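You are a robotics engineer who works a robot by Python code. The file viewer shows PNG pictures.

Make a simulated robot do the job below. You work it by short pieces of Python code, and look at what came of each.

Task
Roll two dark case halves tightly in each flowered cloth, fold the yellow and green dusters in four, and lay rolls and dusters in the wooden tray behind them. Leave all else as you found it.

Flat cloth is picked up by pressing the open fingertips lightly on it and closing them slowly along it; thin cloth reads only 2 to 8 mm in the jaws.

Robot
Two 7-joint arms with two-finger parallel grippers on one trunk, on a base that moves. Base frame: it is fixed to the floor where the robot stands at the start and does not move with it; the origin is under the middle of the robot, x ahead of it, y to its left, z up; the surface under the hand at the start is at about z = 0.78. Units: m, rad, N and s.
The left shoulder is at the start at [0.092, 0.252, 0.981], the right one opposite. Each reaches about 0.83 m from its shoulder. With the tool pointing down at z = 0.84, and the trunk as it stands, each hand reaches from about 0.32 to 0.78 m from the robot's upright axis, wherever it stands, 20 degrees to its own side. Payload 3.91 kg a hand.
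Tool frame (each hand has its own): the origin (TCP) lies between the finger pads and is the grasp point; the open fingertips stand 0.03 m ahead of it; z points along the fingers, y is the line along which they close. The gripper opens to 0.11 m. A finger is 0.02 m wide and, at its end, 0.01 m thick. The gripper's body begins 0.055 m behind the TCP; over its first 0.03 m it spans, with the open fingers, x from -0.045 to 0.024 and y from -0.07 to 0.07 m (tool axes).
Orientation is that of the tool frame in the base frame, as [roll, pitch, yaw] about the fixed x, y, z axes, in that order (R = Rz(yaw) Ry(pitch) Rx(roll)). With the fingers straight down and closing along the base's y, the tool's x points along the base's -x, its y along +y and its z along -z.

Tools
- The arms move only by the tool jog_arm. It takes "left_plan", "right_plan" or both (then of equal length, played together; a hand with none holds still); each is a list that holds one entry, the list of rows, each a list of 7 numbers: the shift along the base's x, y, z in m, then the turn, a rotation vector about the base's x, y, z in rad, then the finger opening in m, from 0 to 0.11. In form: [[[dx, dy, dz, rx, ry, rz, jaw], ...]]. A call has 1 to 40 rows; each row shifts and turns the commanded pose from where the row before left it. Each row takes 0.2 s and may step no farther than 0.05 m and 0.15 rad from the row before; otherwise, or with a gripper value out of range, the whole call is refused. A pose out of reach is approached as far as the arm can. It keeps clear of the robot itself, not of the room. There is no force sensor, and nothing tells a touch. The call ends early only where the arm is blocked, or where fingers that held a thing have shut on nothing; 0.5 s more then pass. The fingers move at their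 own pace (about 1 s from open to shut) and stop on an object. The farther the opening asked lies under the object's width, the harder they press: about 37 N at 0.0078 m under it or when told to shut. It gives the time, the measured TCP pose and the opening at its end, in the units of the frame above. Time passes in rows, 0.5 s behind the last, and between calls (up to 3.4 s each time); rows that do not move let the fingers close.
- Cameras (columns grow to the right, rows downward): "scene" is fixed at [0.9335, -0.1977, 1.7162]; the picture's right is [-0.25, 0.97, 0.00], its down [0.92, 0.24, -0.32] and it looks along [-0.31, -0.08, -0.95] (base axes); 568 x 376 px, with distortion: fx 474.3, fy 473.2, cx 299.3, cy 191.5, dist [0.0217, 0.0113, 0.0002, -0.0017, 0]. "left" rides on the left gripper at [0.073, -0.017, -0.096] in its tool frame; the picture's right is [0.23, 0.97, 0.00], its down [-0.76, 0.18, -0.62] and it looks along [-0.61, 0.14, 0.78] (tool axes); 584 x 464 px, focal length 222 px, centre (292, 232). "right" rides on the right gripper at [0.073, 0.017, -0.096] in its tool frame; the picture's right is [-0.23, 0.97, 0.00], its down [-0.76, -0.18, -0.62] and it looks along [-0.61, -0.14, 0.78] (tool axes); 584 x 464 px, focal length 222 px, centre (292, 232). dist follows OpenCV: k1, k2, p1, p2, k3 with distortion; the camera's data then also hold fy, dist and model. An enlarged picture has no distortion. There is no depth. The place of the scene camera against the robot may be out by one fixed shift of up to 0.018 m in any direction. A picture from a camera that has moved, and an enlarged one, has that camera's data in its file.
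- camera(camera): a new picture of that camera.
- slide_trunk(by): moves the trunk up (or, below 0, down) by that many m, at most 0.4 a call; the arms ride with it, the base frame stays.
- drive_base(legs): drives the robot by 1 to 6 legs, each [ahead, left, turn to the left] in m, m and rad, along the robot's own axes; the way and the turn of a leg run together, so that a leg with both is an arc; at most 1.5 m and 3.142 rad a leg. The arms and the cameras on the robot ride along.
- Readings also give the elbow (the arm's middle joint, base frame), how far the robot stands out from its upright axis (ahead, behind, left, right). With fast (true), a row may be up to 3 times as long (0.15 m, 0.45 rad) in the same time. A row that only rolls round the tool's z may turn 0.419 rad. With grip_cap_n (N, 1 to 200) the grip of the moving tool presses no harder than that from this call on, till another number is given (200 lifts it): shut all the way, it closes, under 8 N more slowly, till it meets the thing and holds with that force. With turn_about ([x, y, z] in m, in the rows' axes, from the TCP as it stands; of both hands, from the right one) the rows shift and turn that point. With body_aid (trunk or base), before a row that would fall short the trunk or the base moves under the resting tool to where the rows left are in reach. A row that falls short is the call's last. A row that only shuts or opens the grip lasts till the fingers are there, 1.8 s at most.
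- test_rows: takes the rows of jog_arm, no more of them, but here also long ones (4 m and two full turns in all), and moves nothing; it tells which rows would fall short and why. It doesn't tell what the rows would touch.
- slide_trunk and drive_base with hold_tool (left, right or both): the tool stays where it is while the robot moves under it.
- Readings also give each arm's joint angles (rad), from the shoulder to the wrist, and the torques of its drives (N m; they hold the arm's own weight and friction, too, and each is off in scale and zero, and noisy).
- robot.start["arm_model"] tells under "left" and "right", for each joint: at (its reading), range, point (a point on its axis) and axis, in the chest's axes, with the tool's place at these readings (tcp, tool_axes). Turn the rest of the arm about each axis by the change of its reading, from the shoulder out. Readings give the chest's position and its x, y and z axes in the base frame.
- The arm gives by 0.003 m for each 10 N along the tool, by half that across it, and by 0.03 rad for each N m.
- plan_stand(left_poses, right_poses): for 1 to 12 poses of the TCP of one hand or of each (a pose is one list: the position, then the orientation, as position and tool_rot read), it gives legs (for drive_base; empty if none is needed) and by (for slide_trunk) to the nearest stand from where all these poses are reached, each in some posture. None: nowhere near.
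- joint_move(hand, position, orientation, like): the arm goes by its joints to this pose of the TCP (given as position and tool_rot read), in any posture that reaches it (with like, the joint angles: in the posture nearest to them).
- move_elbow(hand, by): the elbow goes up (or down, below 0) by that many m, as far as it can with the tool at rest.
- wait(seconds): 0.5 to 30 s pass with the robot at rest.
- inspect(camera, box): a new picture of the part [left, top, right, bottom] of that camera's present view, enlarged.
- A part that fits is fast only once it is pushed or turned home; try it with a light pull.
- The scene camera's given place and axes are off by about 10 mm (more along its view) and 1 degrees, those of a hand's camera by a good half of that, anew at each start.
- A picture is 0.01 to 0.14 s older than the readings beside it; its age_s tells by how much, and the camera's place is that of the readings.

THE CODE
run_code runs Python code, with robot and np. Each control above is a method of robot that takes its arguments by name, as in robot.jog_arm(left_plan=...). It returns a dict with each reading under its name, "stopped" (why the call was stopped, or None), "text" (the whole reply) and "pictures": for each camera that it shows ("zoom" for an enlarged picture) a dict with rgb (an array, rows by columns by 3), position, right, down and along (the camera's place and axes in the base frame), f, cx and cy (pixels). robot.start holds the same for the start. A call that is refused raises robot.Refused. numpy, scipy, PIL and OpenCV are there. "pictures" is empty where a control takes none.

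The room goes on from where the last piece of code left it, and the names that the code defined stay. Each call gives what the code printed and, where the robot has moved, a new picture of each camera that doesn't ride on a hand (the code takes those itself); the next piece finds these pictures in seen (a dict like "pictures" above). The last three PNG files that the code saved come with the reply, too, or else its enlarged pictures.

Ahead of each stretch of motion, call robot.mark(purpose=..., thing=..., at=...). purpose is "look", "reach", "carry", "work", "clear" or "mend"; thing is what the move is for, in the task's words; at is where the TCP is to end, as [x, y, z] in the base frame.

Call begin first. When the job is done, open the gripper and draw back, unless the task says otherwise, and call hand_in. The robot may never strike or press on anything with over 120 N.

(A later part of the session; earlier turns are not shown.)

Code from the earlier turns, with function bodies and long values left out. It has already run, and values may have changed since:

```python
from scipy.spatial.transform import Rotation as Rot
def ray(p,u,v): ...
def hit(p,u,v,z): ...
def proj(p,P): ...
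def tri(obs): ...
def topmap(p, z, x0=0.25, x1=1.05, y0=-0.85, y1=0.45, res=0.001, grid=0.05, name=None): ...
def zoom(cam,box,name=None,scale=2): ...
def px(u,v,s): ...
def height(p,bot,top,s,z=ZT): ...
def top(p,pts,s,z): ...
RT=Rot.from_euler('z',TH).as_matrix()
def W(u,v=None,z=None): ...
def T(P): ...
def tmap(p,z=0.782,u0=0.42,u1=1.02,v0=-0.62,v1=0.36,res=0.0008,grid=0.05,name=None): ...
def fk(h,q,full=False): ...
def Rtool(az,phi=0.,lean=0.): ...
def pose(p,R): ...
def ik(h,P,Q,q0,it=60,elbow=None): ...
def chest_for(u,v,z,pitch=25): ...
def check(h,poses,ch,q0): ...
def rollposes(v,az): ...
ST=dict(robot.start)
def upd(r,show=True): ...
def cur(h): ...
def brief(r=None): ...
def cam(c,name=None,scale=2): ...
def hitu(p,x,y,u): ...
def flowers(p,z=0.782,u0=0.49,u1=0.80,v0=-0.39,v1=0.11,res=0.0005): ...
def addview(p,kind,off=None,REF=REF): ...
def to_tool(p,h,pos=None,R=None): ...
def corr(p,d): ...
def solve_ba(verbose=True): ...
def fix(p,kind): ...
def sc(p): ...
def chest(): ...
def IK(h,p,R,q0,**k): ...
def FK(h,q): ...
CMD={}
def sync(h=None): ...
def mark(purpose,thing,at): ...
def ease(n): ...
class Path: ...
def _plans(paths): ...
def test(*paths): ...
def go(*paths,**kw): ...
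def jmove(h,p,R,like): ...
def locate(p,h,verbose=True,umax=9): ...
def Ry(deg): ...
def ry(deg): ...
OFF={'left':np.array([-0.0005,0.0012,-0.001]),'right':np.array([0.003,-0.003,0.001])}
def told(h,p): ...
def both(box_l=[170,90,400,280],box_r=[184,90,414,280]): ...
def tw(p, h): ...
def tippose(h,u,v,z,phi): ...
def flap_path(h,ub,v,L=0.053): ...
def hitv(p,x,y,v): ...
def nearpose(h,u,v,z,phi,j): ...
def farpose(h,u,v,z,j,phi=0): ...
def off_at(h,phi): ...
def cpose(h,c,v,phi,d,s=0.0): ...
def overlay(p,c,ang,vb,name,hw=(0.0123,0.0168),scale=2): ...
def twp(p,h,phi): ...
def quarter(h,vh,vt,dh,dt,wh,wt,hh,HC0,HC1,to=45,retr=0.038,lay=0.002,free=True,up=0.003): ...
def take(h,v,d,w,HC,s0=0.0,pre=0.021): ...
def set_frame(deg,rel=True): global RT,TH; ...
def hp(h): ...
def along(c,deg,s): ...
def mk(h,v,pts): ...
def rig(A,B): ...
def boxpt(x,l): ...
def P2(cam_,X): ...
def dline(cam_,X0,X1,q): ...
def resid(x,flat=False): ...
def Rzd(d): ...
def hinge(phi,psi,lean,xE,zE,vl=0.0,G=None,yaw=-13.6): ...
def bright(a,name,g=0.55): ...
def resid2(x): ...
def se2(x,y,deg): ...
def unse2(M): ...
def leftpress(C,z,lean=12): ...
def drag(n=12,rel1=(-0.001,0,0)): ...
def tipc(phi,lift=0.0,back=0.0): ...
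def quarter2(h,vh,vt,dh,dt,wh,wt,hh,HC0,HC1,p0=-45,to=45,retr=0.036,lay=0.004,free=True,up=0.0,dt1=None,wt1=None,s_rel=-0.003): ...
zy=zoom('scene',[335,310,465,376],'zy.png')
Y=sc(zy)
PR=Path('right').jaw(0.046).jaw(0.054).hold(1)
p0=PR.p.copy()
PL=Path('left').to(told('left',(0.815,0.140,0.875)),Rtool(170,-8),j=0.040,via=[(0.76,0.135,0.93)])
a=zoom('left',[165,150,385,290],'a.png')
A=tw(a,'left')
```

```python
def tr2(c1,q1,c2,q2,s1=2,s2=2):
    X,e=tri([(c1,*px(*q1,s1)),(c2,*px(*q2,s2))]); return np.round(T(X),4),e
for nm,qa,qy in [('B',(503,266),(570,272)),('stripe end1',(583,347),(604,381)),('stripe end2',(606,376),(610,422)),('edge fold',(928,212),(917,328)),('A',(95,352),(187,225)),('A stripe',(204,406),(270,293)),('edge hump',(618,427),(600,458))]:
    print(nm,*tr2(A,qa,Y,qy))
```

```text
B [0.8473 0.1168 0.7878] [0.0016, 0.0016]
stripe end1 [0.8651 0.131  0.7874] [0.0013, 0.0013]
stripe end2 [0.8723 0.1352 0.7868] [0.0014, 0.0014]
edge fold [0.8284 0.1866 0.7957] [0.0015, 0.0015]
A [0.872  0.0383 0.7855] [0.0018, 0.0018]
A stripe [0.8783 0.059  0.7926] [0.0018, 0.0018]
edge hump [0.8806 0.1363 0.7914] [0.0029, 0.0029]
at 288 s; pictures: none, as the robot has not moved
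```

```python
def azv(a): return np.array([np.cos(np.radians(a)),np.sin(np.radians(a)),0])
def pinch_rows(P,c,R,w,z=0.8104,shift=None,hover=0.022,n=None,via=()):
    """c: true (u,v) of the jaw centre. comes down, closes slowly"""
    h=P.h; p=told(h,(c[0],c[1],z))
    P.to(p+[0,0,hover],R,j=w,n=n,via=via); P.to(p,n=3).hold(1)
    js=np.arange(w-0.005,0.0099,-0.005)
    for k,j in enumerate(js): P.add(p+(0 if shift is None else np.array(shift)*(k+1)/len(js)),j=float(j))
    return P.jaw(0.0).hold(1)
cB=np.array([0.8473,0.1168,0])+0.0145*azv(70)
PL=pinch_rows(Path('left'),cB,Rtool(163),0.035,n=3,via=[(0.848,0.132,0.86)])
test(PL)
mark('reach','yellow duster',PL.p)
r=go(PL,grip_cap_n=24)
a=zoom('left',[150,100,420,290],'a.png')
```

```text
left rows 14 max step 0.024 0.077
left hand would fall short: row 4, 6 (row 4: the arm is stretched; short by 0.007 m and 0.0 rad; the last pose is in reach with the trunk moved by -0.15 m; with body_aid the robot looks for a place from which the rows are in reach)
  dev left [-0.0013 -0.0013  0.0232] 0.006
!! time: 289.6
left_position: [0.8626, -0.0176, 0.8342]
left_tool_rot: [-3.136, 0.0, 2.677]
left_gripper_width: 0.0358
left_joint angles: [1.747, 0.133, -1.894, 0.229, 1.873, -1.29, -0.204]
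left_joint torques: [21.0, 0.56, 3.36, -0.48, -0.16, -0.1, 0.22]
left_elbow: [0.5692, 0.0319, 1.1011]
left hand out of reach, approached as far as the arm can: row 4 (row 4: the arm is stretched; short by 0.007 m and 0.0 rad)
right_position: [0.5594, -0.3991, 0.9202]
right_tool_rot: [-3.14, 0.002, -1.738]
right_gripper_width: 0.0416
right_joint angles: [2.126, 0.637, -1.998, 1.962, 1.574, -1.216, -0.281]
right_joint torques: [15.92, -1.4, 8.88, 0.01, 0.09, 0.0, 0.03]
right_elbow: [0.4069, -0.6461, 1.2161]
le
t 289.6 stopped None
  left [0.8532 0.128  0.8342] z [-0.   -0.01 -1.  ] x [-0.96  0.29 -0.  ] jaw 0.0358 q [ 1.75  0.13 -1.89  0.23  1.87 -1.29 -0.2 ]
  right [ 0.6186 -0.2991  0.9202] z [ 0.  0. -1.] x [ 0. -1. -0.] jaw 0.0416 q [ 2.13  0.64 -2.    1.96  1.57 -1.22 -0.28]
at 290 s; pictures: scene, a.png
```

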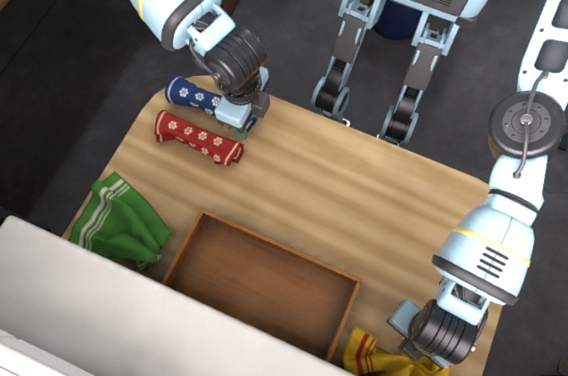

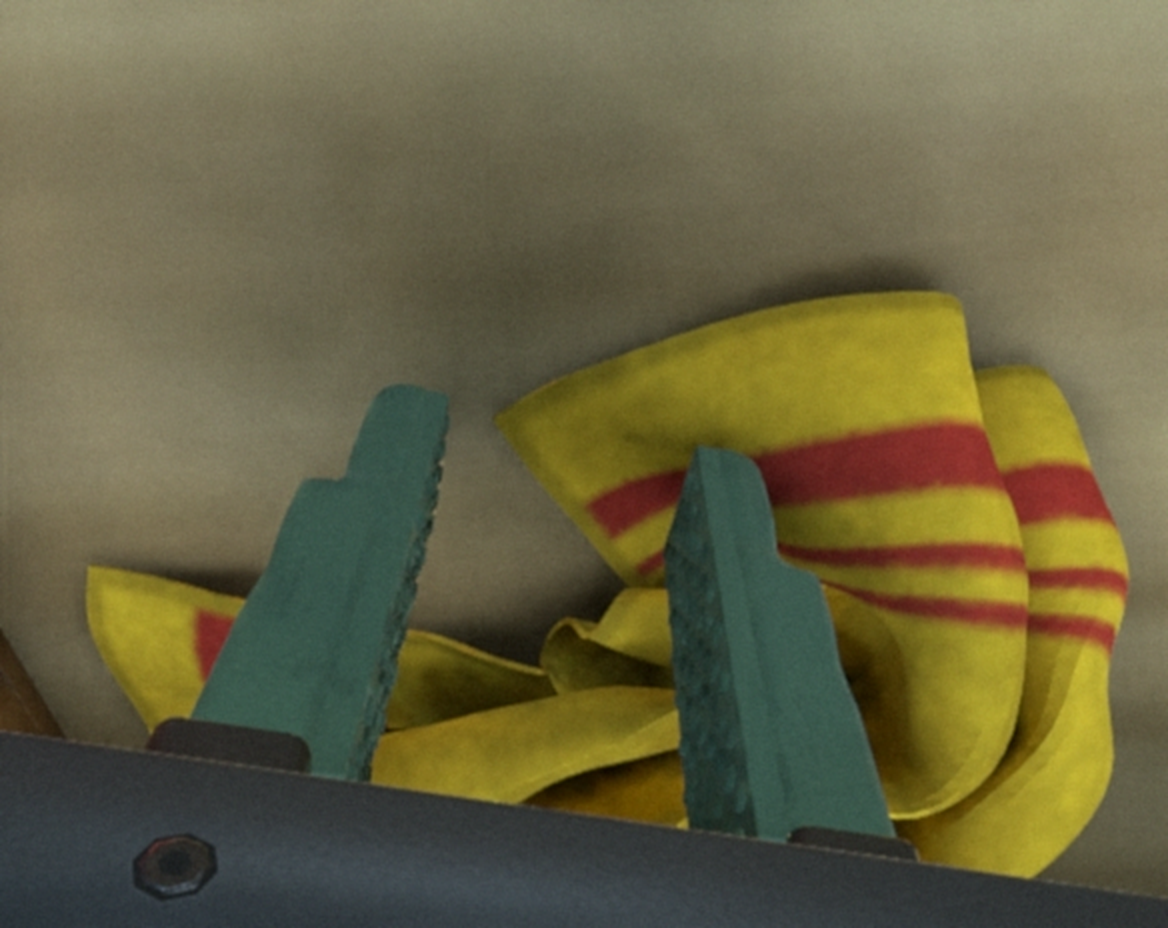

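```python
def ok(*paths):
    n,rows=_plans(paths)
    for h in rows:
        a_=np.array(rows[h])
        if np.linalg.norm(a_[:,:3],axis=1).max()>0.05 or np.linalg.norm(a_[:,3:6],axis=1).max()>0.15: print('step too long',h,np.linalg.norm(a_[:,:3],axis=1).max(),np.linalg.norm(a_[:,3:6],axis=1).max()); return False
    r=robot.test_rows(**{h+'_plan':[rows[h][:40]] for h in rows})
    if 'every row is in reach' in r['text']: return True
    print(r['text'][:700]); return False
def Rlean(az,lean):
    """tool with camera side az, body leaned toward the camera side by lean (deg)"""
    return Rzd(az-90)@Rtool(90,0,lean)
def pinch2(P,c,R,w,press=0.0018,zs=0.7805,shift=None,hover=0.022,n=None,via=(),step=0.005):
    h=P.h; Rt=RT.T@R
    low=abs(Rt[2,0])*0.010+abs(Rt[2,1])*(w/2+0.005)
    tip=np.array([c[0],c[1],zs+low-press]); p=told(h,tip-Rt[:,2]*0.032)
    if hover: P.to(p+[0,0,hover],R,j=w,n=n,via=via); P.to(p,n=3).hold(1)
    else: P.to(p,R,j=w,n=n,via=via).hold(1)
    js=np.arange(w-step,0.0099,-step)
    for k,j in enumerate(js): P.add(p+(0 if shift is None else np.array(shift)*(k+1)/len(js)),j=float(j))
    return P.jaw(0.0).hold(1)
CMD['left'][2]=0.035
PL=pinch2(Path('left'),cB,Rlean(163,13),0.035,hover=0,n=5,via=[(0.848,0.130,0.835)],press=0.002)
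print(np.round([q[0] for q in PL.pts[:6]],4))
if ok(PL):
    mark('reach','yellow duster',PL.p)
    r=go(PL,grip_cap_n=24)
    a=zoom('left',[150,100,420,290],'a.png')
```

```text
[[0.8505 0.1291 0.8326]
 [0.8488 0.1301 0.8275]
 [0.8481 0.1307 0.8215]
 [0.8478 0.1312 0.8161]
 [0.8477 0.1314 0.8125]
 [0.8477 0.1314 0.8125]]
  dev left [0.0006 0.0013 0.005 ] 0.008
t 293.9 stopped None
  left [0.8483 0.1327 0.8175] z [ 0.22 -0.06 -0.97] x [-0.93  0.28 -0.23] jaw 0.0022 q [ 1.8   0.46 -1.94  0.89  1.7  -0.92  0.15]
  right [ 0.6181 -0.2996  0.9204] z [ 0.  0. -1.] x [ 0. -1. -0.] jaw 0.0416 q [ 2.13  0.64 -2.    1.96  1.57 -1.22 -0.28]
at 294 s; pictures: scene, a.png
```

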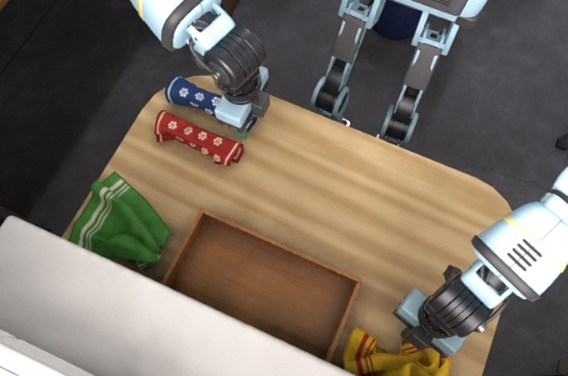

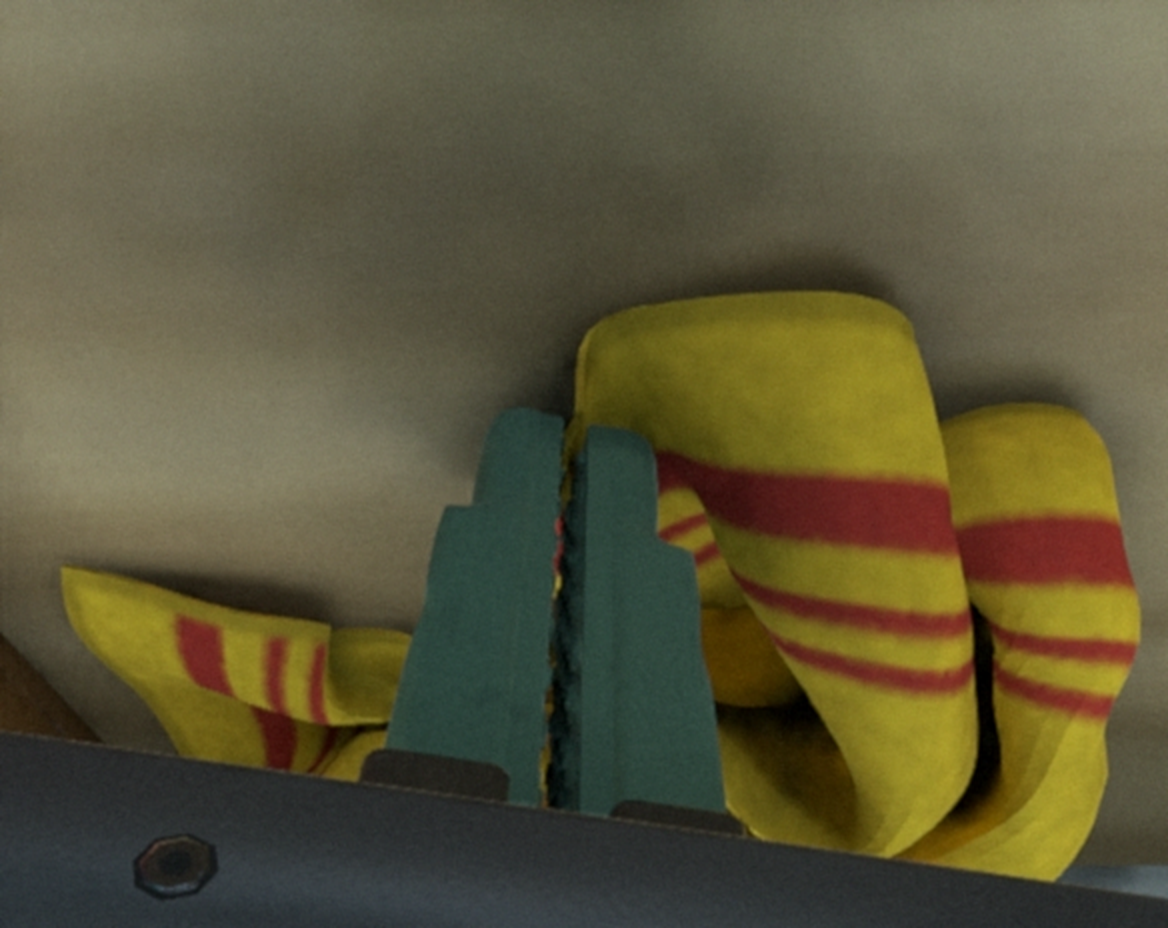

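```python
PL=Path('left'); p0=PL.p.copy()
PL.to(told('left',(0.635,0.165,0.868)),Rlean(105,8),via=[p0+[-0.01,0.01,0.06],(0.76,0.19,0.875)],n=12)
PR=Path('right').to((0.60,-0.12,0.93),Rtool(-90,-10),j=0.038,n=12)
if ok(PL,PR):
    mark('carry','yellow duster',PL.p)
    r=go(PL,PR)
    z=zoom('scene',[320,200,500,376],'z.png'); pl=cam('left','l.png'); pr=cam('right','r.png')
```

```text
dev right [-0.0006  0.0016  0.    ] 0.003
t 296.8 stopped None
  left [0.6367 0.1644 0.8688] z [ 0.04 -0.13 -0.99] x [-0.25  0.96 -0.14] jaw 0.0022 q [ 1.99  1.04 -2.    1.89  1.52 -1.06 -0.48]
  right [ 0.5994 -0.1184  0.93  ] z [ 0.17  0.   -0.99] x [ 0. -1. -0.] jaw 0.0386 q [ 2.11  0.13 -1.92  1.83  1.46 -1.24  0.14]
at 297 s; pictures: scene, z.png, l.png, r.png
```

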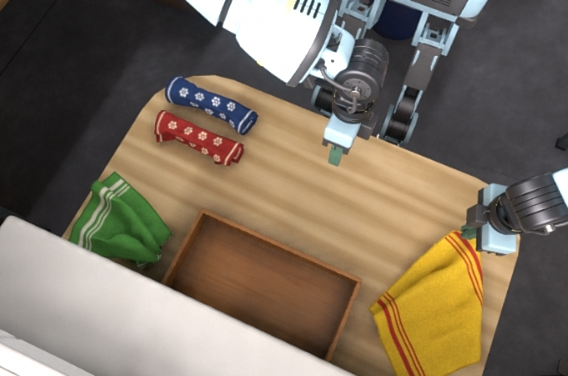

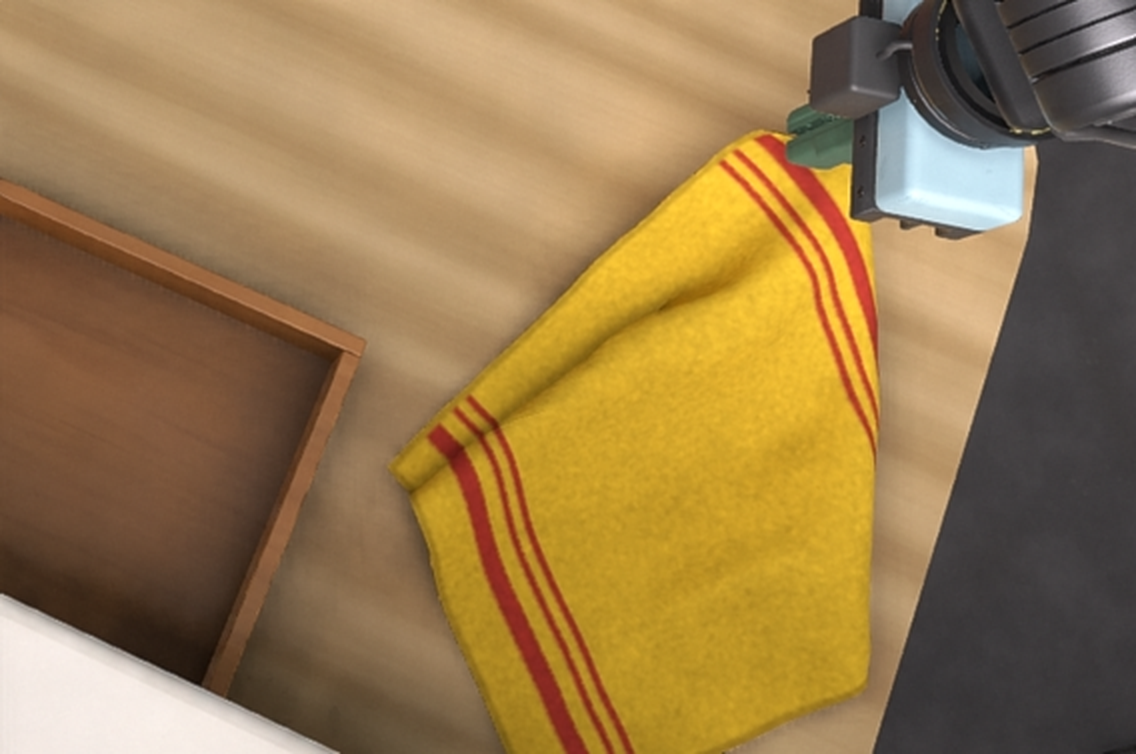

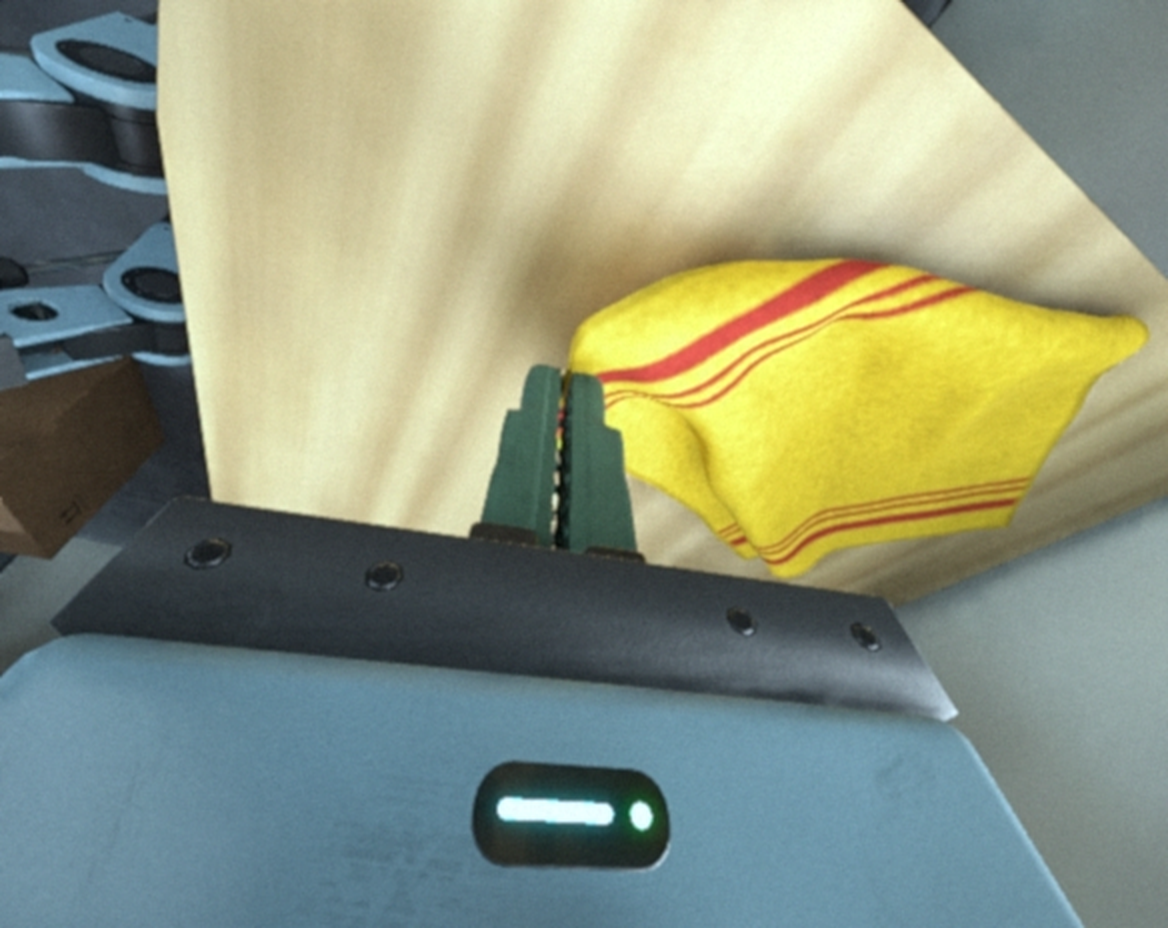

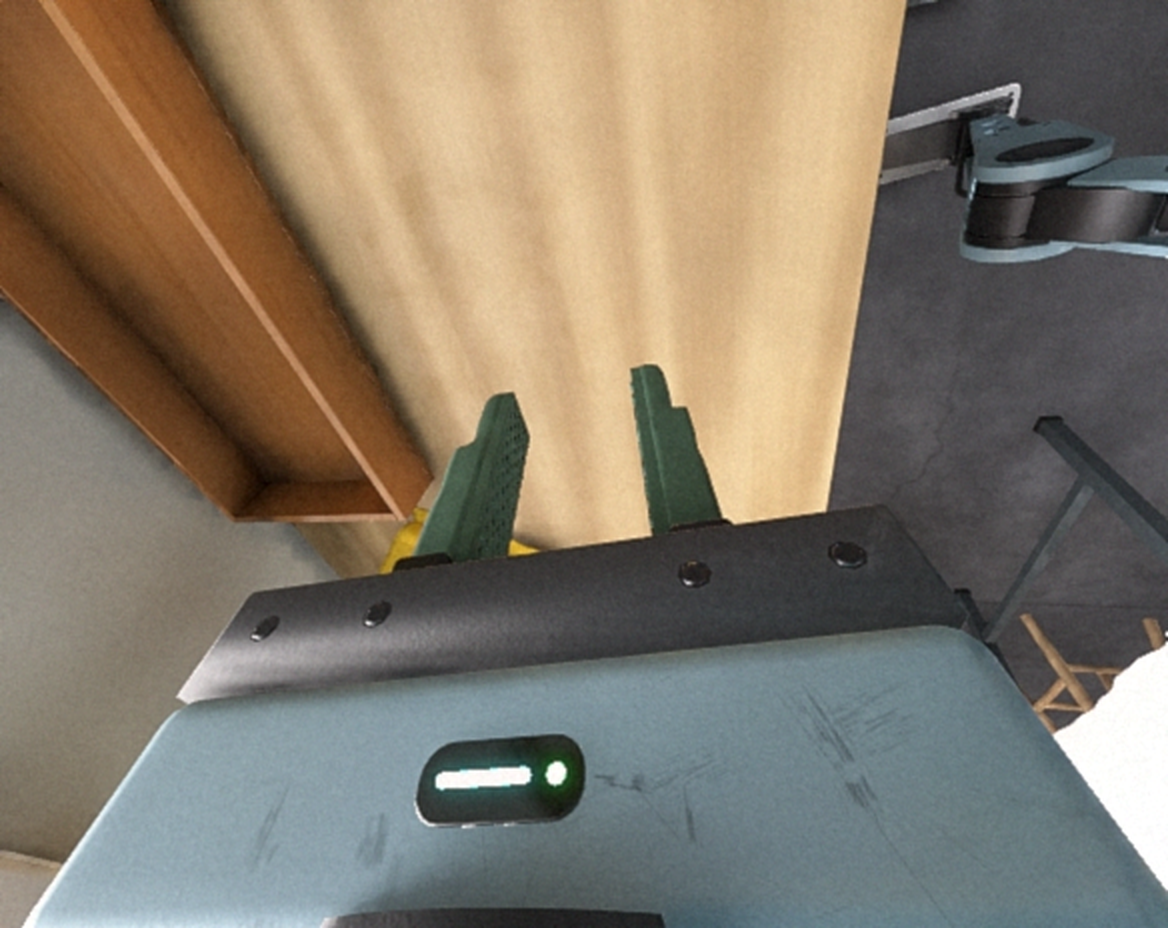

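```python
Sz=sc(z); print(np.round(T(top(Sz,[(388,467),(866,688),(878,440),(500,750)],2,0.783)),4), np.round(T(top(Sz,[(750,132)],2,0.835)),4))
PL=Path('left').to(told('left',(0.475,0.135,0.868)),Rlean(105,8),n=8)
if ok(PL):
    mark('carry','yellow duster',PL.p)
    r=go(PL)
    z=zoom('scene',[330,150,520,340],'z.png'); pl=cam('left','l.png'); pr=cam('right','r.png')
```

```text
[[0.8334 0.0457 0.783 ]
 [0.836  0.269  0.783 ]
 [0.7327 0.2428 0.783 ]
 [0.924  0.1327 0.783 ]] [[0.6394 0.1346 0.835 ]]
t 299.0 stopped None
  left [0.4776 0.1345 0.8682] z [ 0.04 -0.13 -0.99] x [-0.26  0.96 -0.14] jaw 0.0022 q [ 1.96  1.28 -2.1   2.45  1.16 -1.1  -0.06]
  right [ 0.5993 -0.1191  0.9299] z [ 0.17  0.   -0.99] x [ 0. -1. -0.] jaw 0.0386 q [ 2.1   0.14 -1.92  1.83  1.46 -1.23  0.14]
at 299 s; pictures: scene, z.png, l.png, r.png
```

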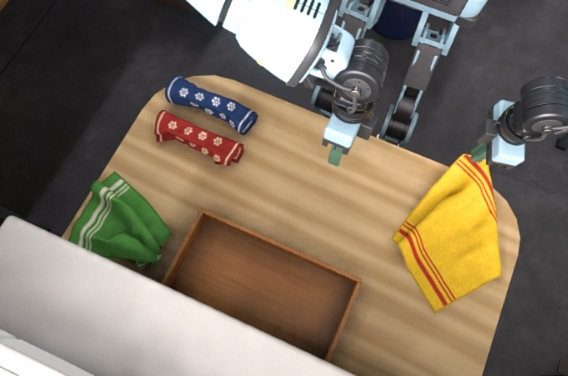

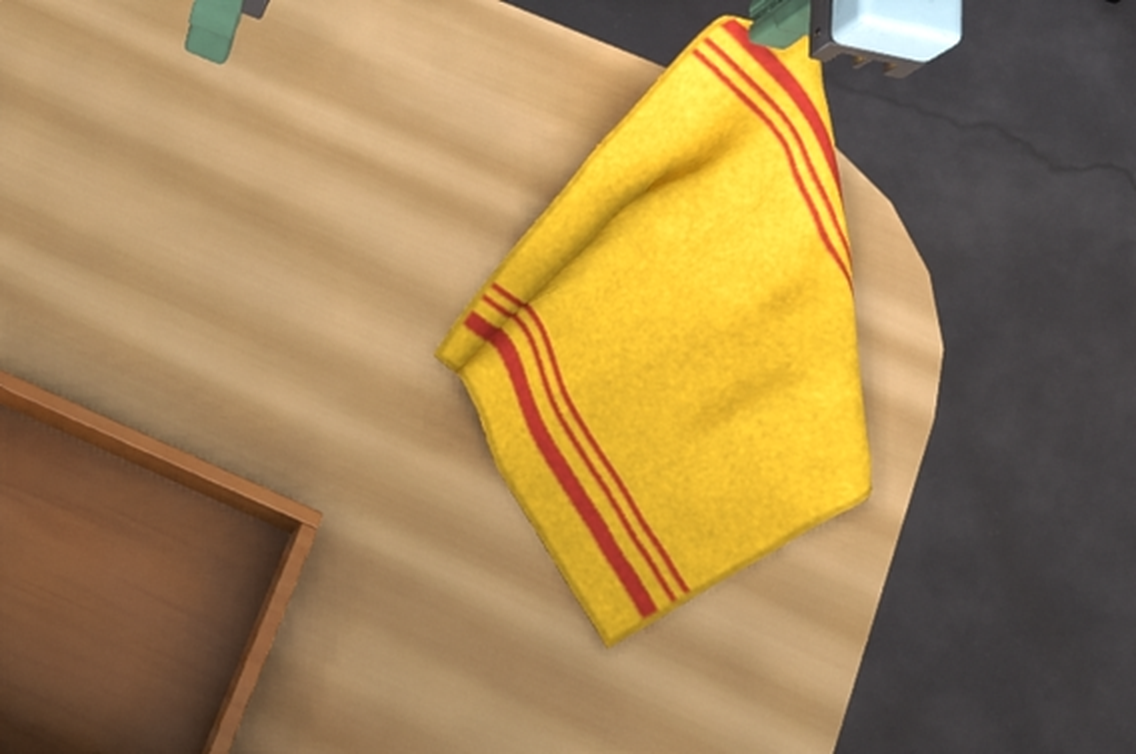

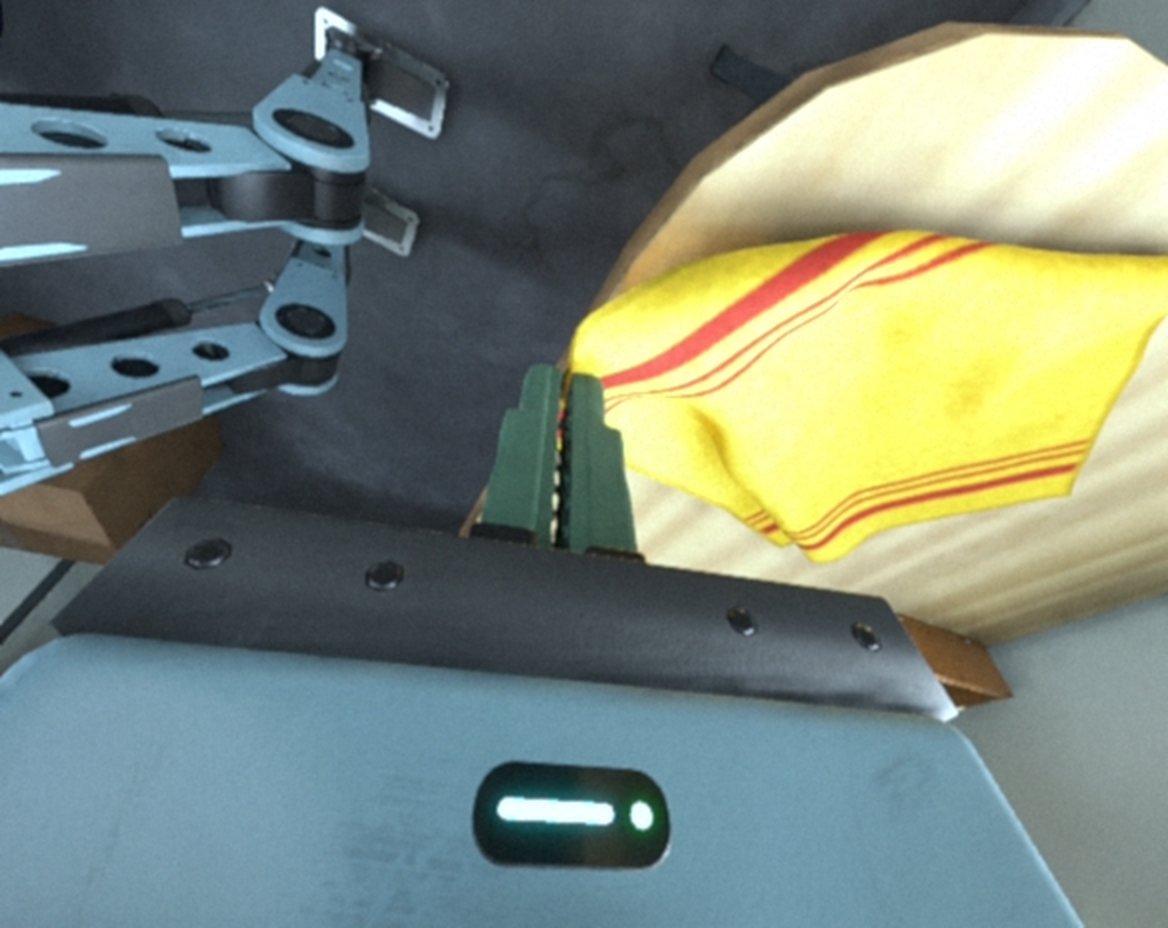

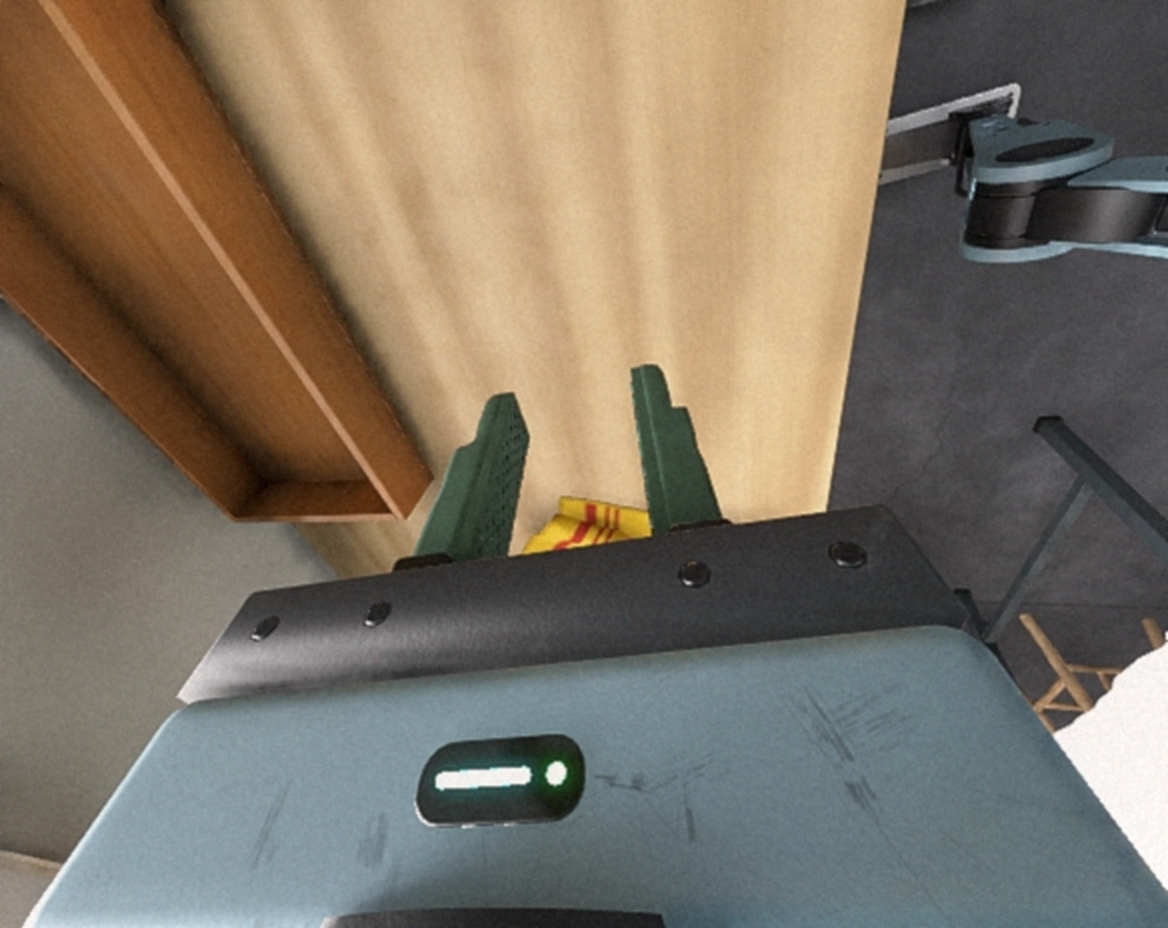

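```python
Sz=sc(z); print(np.round(T(top(Sz,[(434,355),(462,372),(492,285),(608,646),(870,494)],2,0.783)),4))
PR=Path('right').to(told('right',(0.652,0.022,0.868)),Rlean(-105,14),j=0.034,via=[(0.63,-0.04,0.925)])
if ok(PR):
    mark('reach','yellow duster',PR.p)
    r=go(PR)
    b=zoom('right',[170,110,410,290],'b.png'); B=tw(b,'right')
    a=zoom('left',[330,200,470,300],'a.png'); A=tw(a,'left')
```

```text
[[0.6883 0.0386 0.783 ]
 [0.6907 0.0546 0.783 ]
 [0.6418 0.053  0.783 ]
 [0.7882 0.1655 0.783 ]
 [0.6659 0.2606 0.783 ]]
t 300.6 stopped None
  left [0.4777 0.1341 0.8686] z [ 0.04 -0.13 -0.99] x [-0.26  0.96 -0.14] jaw 0.0022 q [ 1.96  1.28 -2.1   2.45  1.16 -1.11 -0.06]
  right [0.648  0.0263 0.8666] z [ 0.06  0.23 -0.97] x [-0.25 -0.94 -0.24] jaw 0.0356 q [ 1.82 -0.19 -1.82  1.16  1.52 -1.08  0.06]
at 301 s; pictures: scene, b.png, a.png
```

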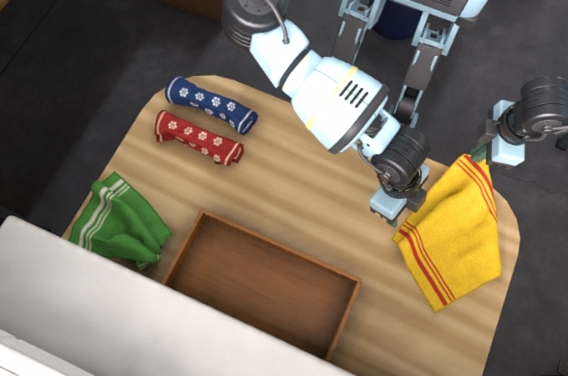

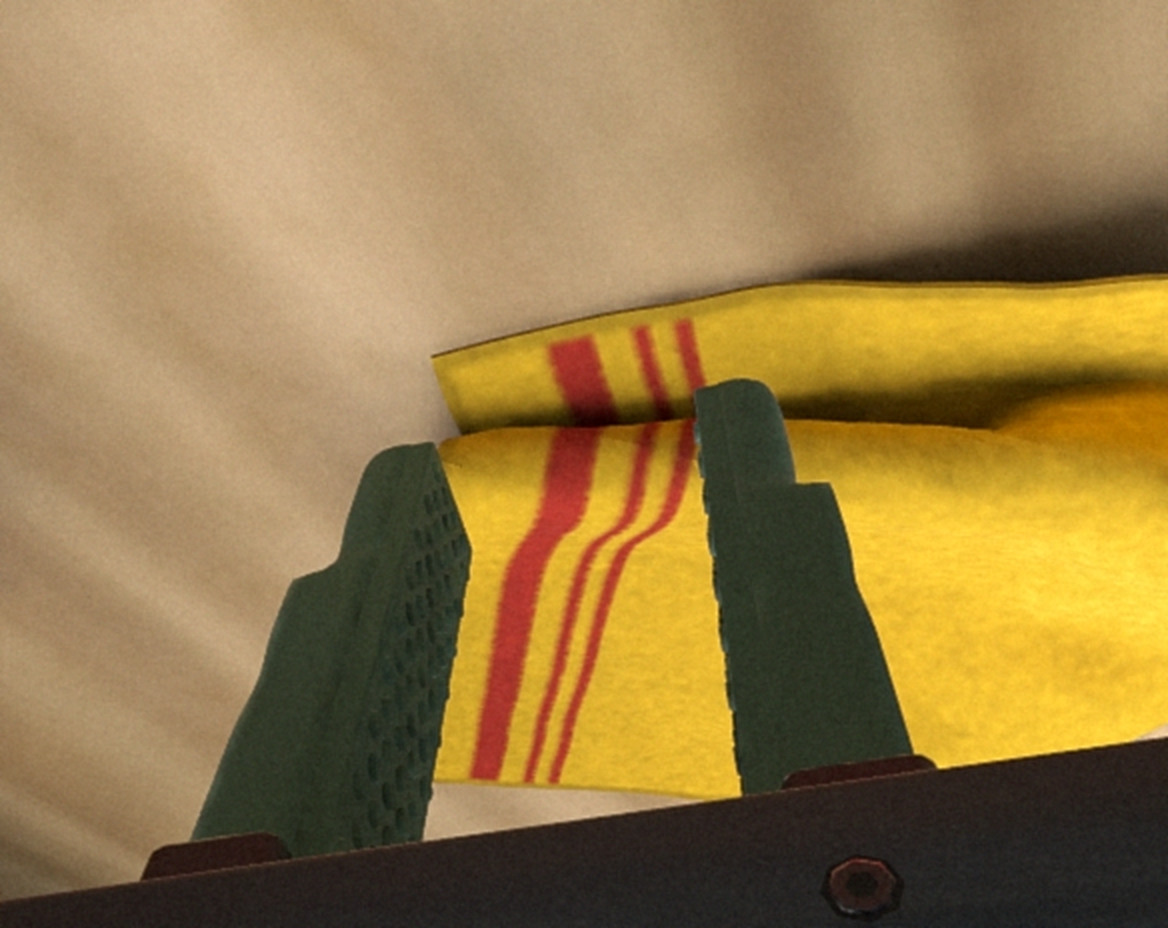

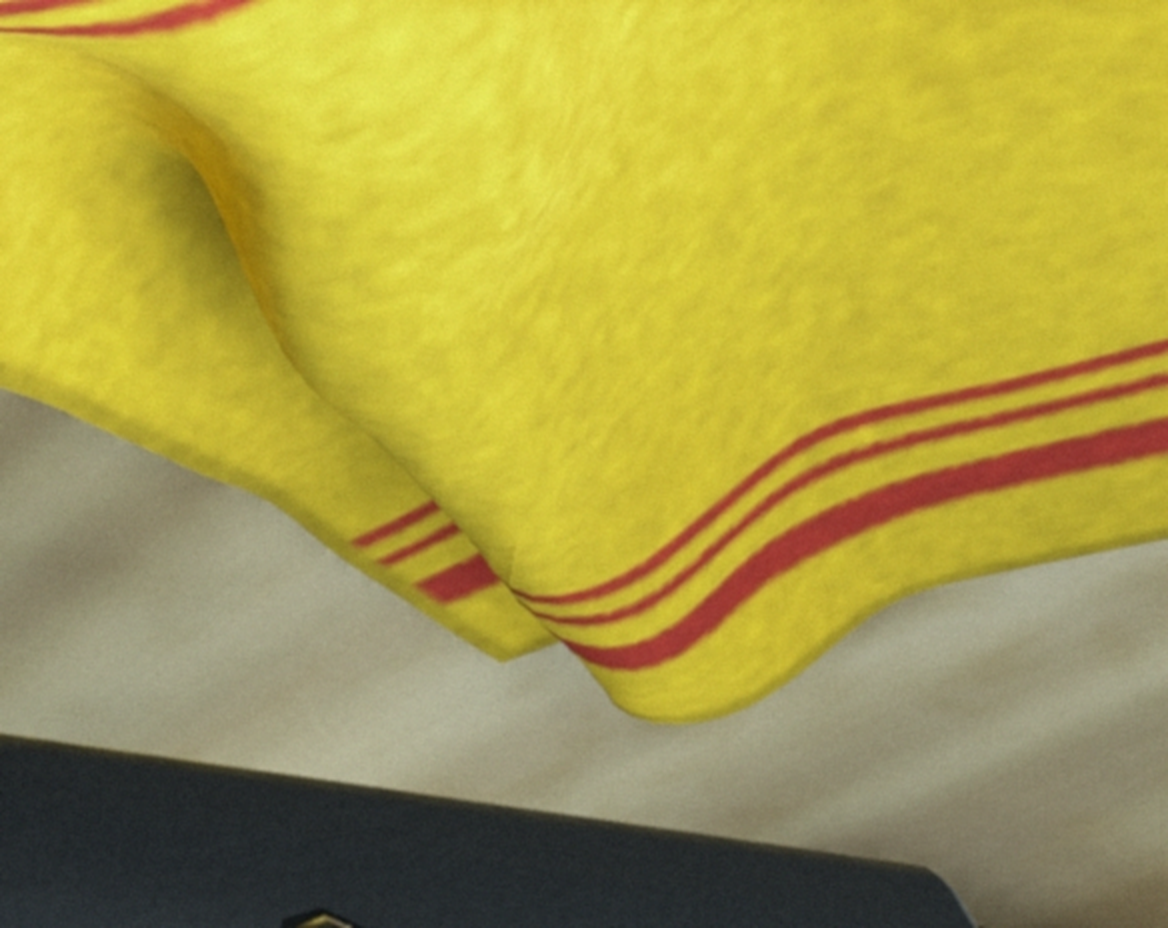

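```python
print(tr2(B,(432,355),Sz,(434,355)), tr2(B,(432,355),A,(503,660)), tr2(B,(684,318),Sz,(494,286)))
print(np.round(T(top(B,[(432,355),(460,432),(570,333),(684,308),(600,425)],2,0.7815)),4))
for ln in (6,8,10):
    R=Rlean(-107,ln); Rt=RT.T@R
    print(ln,IK('right',told('right',np.array([0.675,0.051,0.780])-Rt[:,2]*0.032),R,ST['right_joint angles']))
```

```text
(array([0.6877, 0.0391, 0.7817]), [0.0004, 0.0004]) (array([0.6893, 0.0415, 0.779 ]), [0.0005, 0.0005]) (array([0.6418, 0.0542, 0.7832]), [0.0001, 0.0001])
[[0.6876 0.0395 0.7815]
 [0.6938 0.0586 0.7815]
 [0.6623 0.048  0.7815]
 [0.6412 0.0535 0.7815]
 [0.6679 0.0712 0.7815]]
6 (array([ 1.5286, -0.4014, -1.4783,  0.5427,  1.1507, -1.2934, -0.2434]), 0.0753, 0.0, array([ 0.4985, -0.235 ,  1.0613]))
8 (array([ 1.5213, -0.4014, -1.4792,  0.6154,  1.1473, -1.271 , -0.2164]), 0.0331, 0.0, array([ 0.4976, -0.235 ,  1.0594]))
10 (array([ 1.5128, -0.391 , -1.4786,  0.6911,  1.1398, -1.2496, -0.1878]), 0.0, 0.01, array([ 0.498 , -0.2381,  1.0564]))
at 301 s; pictures: none, as the robot has not moved
```

```python
cA=np.array([0.6877,0.0393,0])+0.0155*azv(163)+0.0105*azv(73)
for ln in (11,13,15,17):
    PR=pinch2(Path('right'),cA,Rlean(-107,ln),0.034,press=0.0018,n=3,hover=0.02,via=[(0.664,0.04,0.855)])
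    if ok(PR): break
else: ln=None
print(ln,np.round(PR.p,4))
if ln:
    mark('reach','yellow duster',PR.p)
    r=go(PR,grip_cap_n=24)
    b=zoom('right',[170,110,410,290],'b.png')
    a=zoom('left',[330,200,470,300],'a.png')
```

```text
right hand would fall short: row 3 (row 3: the arm would meet the robot's body; short by 0.015 m and 0.017 rad; the last pose is in reach with the trunk moved by -0.1 m; with body_aid the robot looks for a place from which the rows are in reach)
right hand would fall short: row 3 (row 3: the arm would meet the robot's body; short by 0.007 m and 0.0 rad; the last pose is in reach with the trunk moved by -0.05 m; with body_aid the robot looks for a place from which the rows are in reach)
15 [0.6701 0.0496 0.811 ]
  dev right [-0.0015  0.0016  0.0023] 0.002
t 305.2 stopped None
  left [0.4775 0.1337 0.8688] z [ 0.04 -0.13 -0.99] x [-0.26  0.96 -0.14] jaw 0.0022 q [ 1.96  1.27 -2.1   2.45  1.16 -1.1  -0.06]
  right [0.6686 0.0512 0.8133] z [ 0.08  0.25 -0.97] x [-0.28 -0.92 -0.26] jaw 0.0021 q [ 1.58 -0.31 -1.64  0.83  1.29 -1.11 -0.1 ]
at 305 s; pictures: scene, b.png, a.png
```

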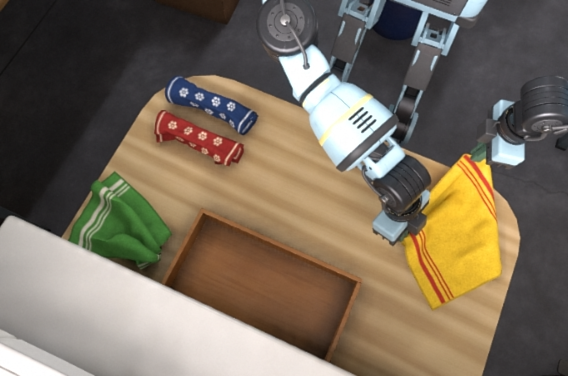

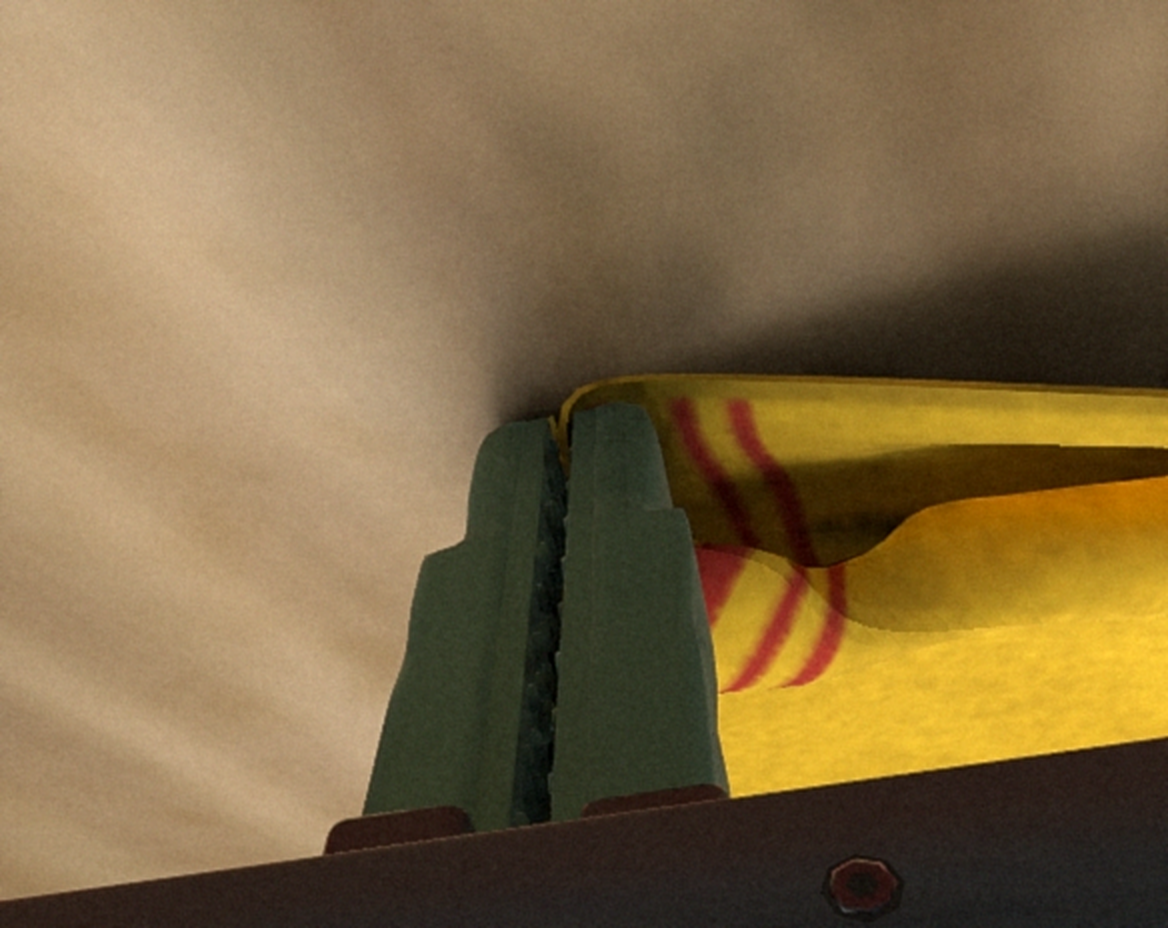

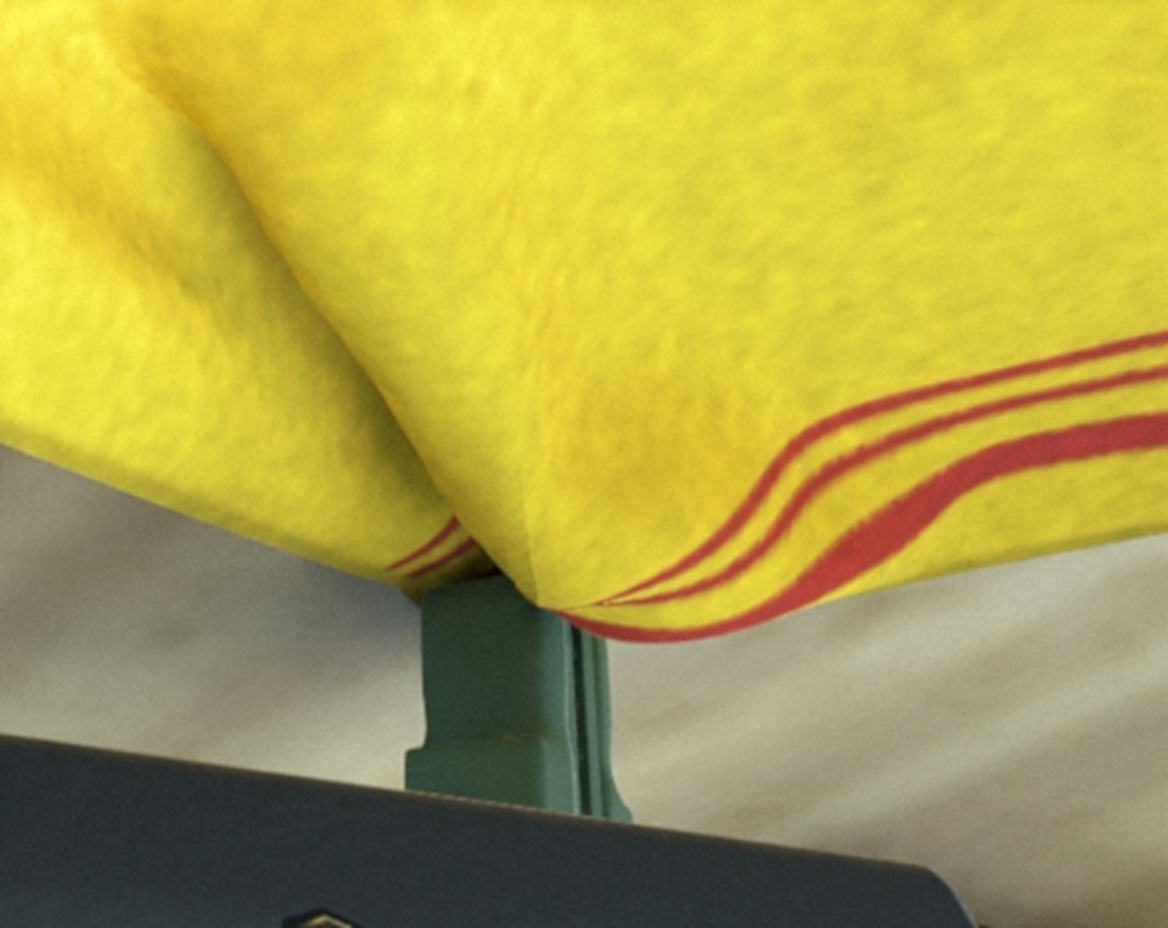

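```python
def tip_of(h,p=None,R=None):
    p=CMD[h][0] if p is None else p; R=CMD[h][1] if R is None else R
    return p+OFF[h]+(RT.T@R)[:,2]*0.03
def at_tip(h,tip,R): return told(h,np.array(tip,float)-(RT.T@R)[:,2]*0.03),R
def slerp(R0,R1,f): return Rot.from_rotvec(Rot.from_matrix(R1@R0.T).as_rotvec()*f).as_matrix()@R0
def pair(c1,hd1,span1,RL1,RR1,n,via=None,dz1=0.0):
    """both fingertips: centre, heading (az from right to left) and span blend to the given ones"""
    tl,trr=tip_of('left'),tip_of('right'); c0=(tl+trr)/2; d=tl-trr
    sp0=np.linalg.norm(d); hd0=np.degrees(np.arctan2(d[1],d[0])); dz0=d[2]
    PL,PR=Path('left'),Path('right'); RL0,RR0=PL.R,PR.R; c1=np.array(c1,float)
    via=(c0+c1)/2 if via is None else np.array(via,float)
    for f in ease(n):
        c=(1-f)**2*c0+2*f*(1-f)*via+f*f*c1; hd=hd0+(hd1-hd0)*f; g=min(1,f*2.5); dz=dz0+(dz1-dz0)*g; sp=sp0+(span1-sp0)*g
        d=azv(hd)*np.sqrt(sp*sp-dz*dz)+[0,0,dz]
        PL.add(*at_tip('left',c+d/2,slerp(RL0,RL1,f))); PR.add(*at_tip('right',c-d/2,slerp(RR0,RR1,f)))
    return PL,PR
print(tip_of('left'),tip_of('right'),np.linalg.norm(tip_of('left')-tip_of('right')))
PL,PR=pair((0.55,0.04,1.012),90,0.215,Rlean(50,0),Rlean(-170,0),14,via=(0.575,0.075,0.93))
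print(ok(PL,PR)); print(IK('left',PL.p,PL.R,ST['left_joint angles']),IK('right',PR.p,PR.R,ST['right_joint angles']))
```

```text
[0.4761 0.131  0.8383] [0.6758 0.0534 0.7832] 0.221221963542428
True
(array([ 2.0816,  1.1672, -1.5355,  2.2599,  1.7058, -1.6558, -1.1656]), 0.0, 0.25, array([0.3881, 0.4058, 1.2024])) (array([ 2.1528,  0.027 , -1.6119,  1.7364,  1.7603, -1.5039,  1.5204]), 0.0, 0.43, array([ 0.5553, -0.3721,  1.2456]))
at 305 s; pictures: scene
```

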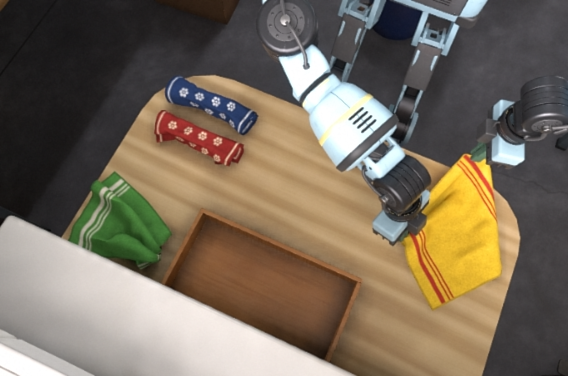

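```python
mark('work','yellow duster',PR.p)
r=go(PL,PR)
z=zoom('scene',[330,90,540,290],'z.png'); pl=cam('left','l.png'); pr=cam('right','r.png')
```

```text
t 308.4 stopped None
  left [0.5523 0.1462 1.0425] z [ 0.01 -0.   -1.  ] x [0.64 0.77 0.  ] jaw 0.0022 q [ 2.37  1.16 -1.86  2.27  1.75 -1.53 -1.18]
  right [ 0.546  -0.0639  1.0412] z [-0.  0. -1.] x [-0.98 -0.17  0.  ] jaw 0.002 q [ 1.95  0.02 -1.41  1.74  1.59 -1.73  1.54]
at 309 s; pictures: scene, z.png, l.png, r.png
```

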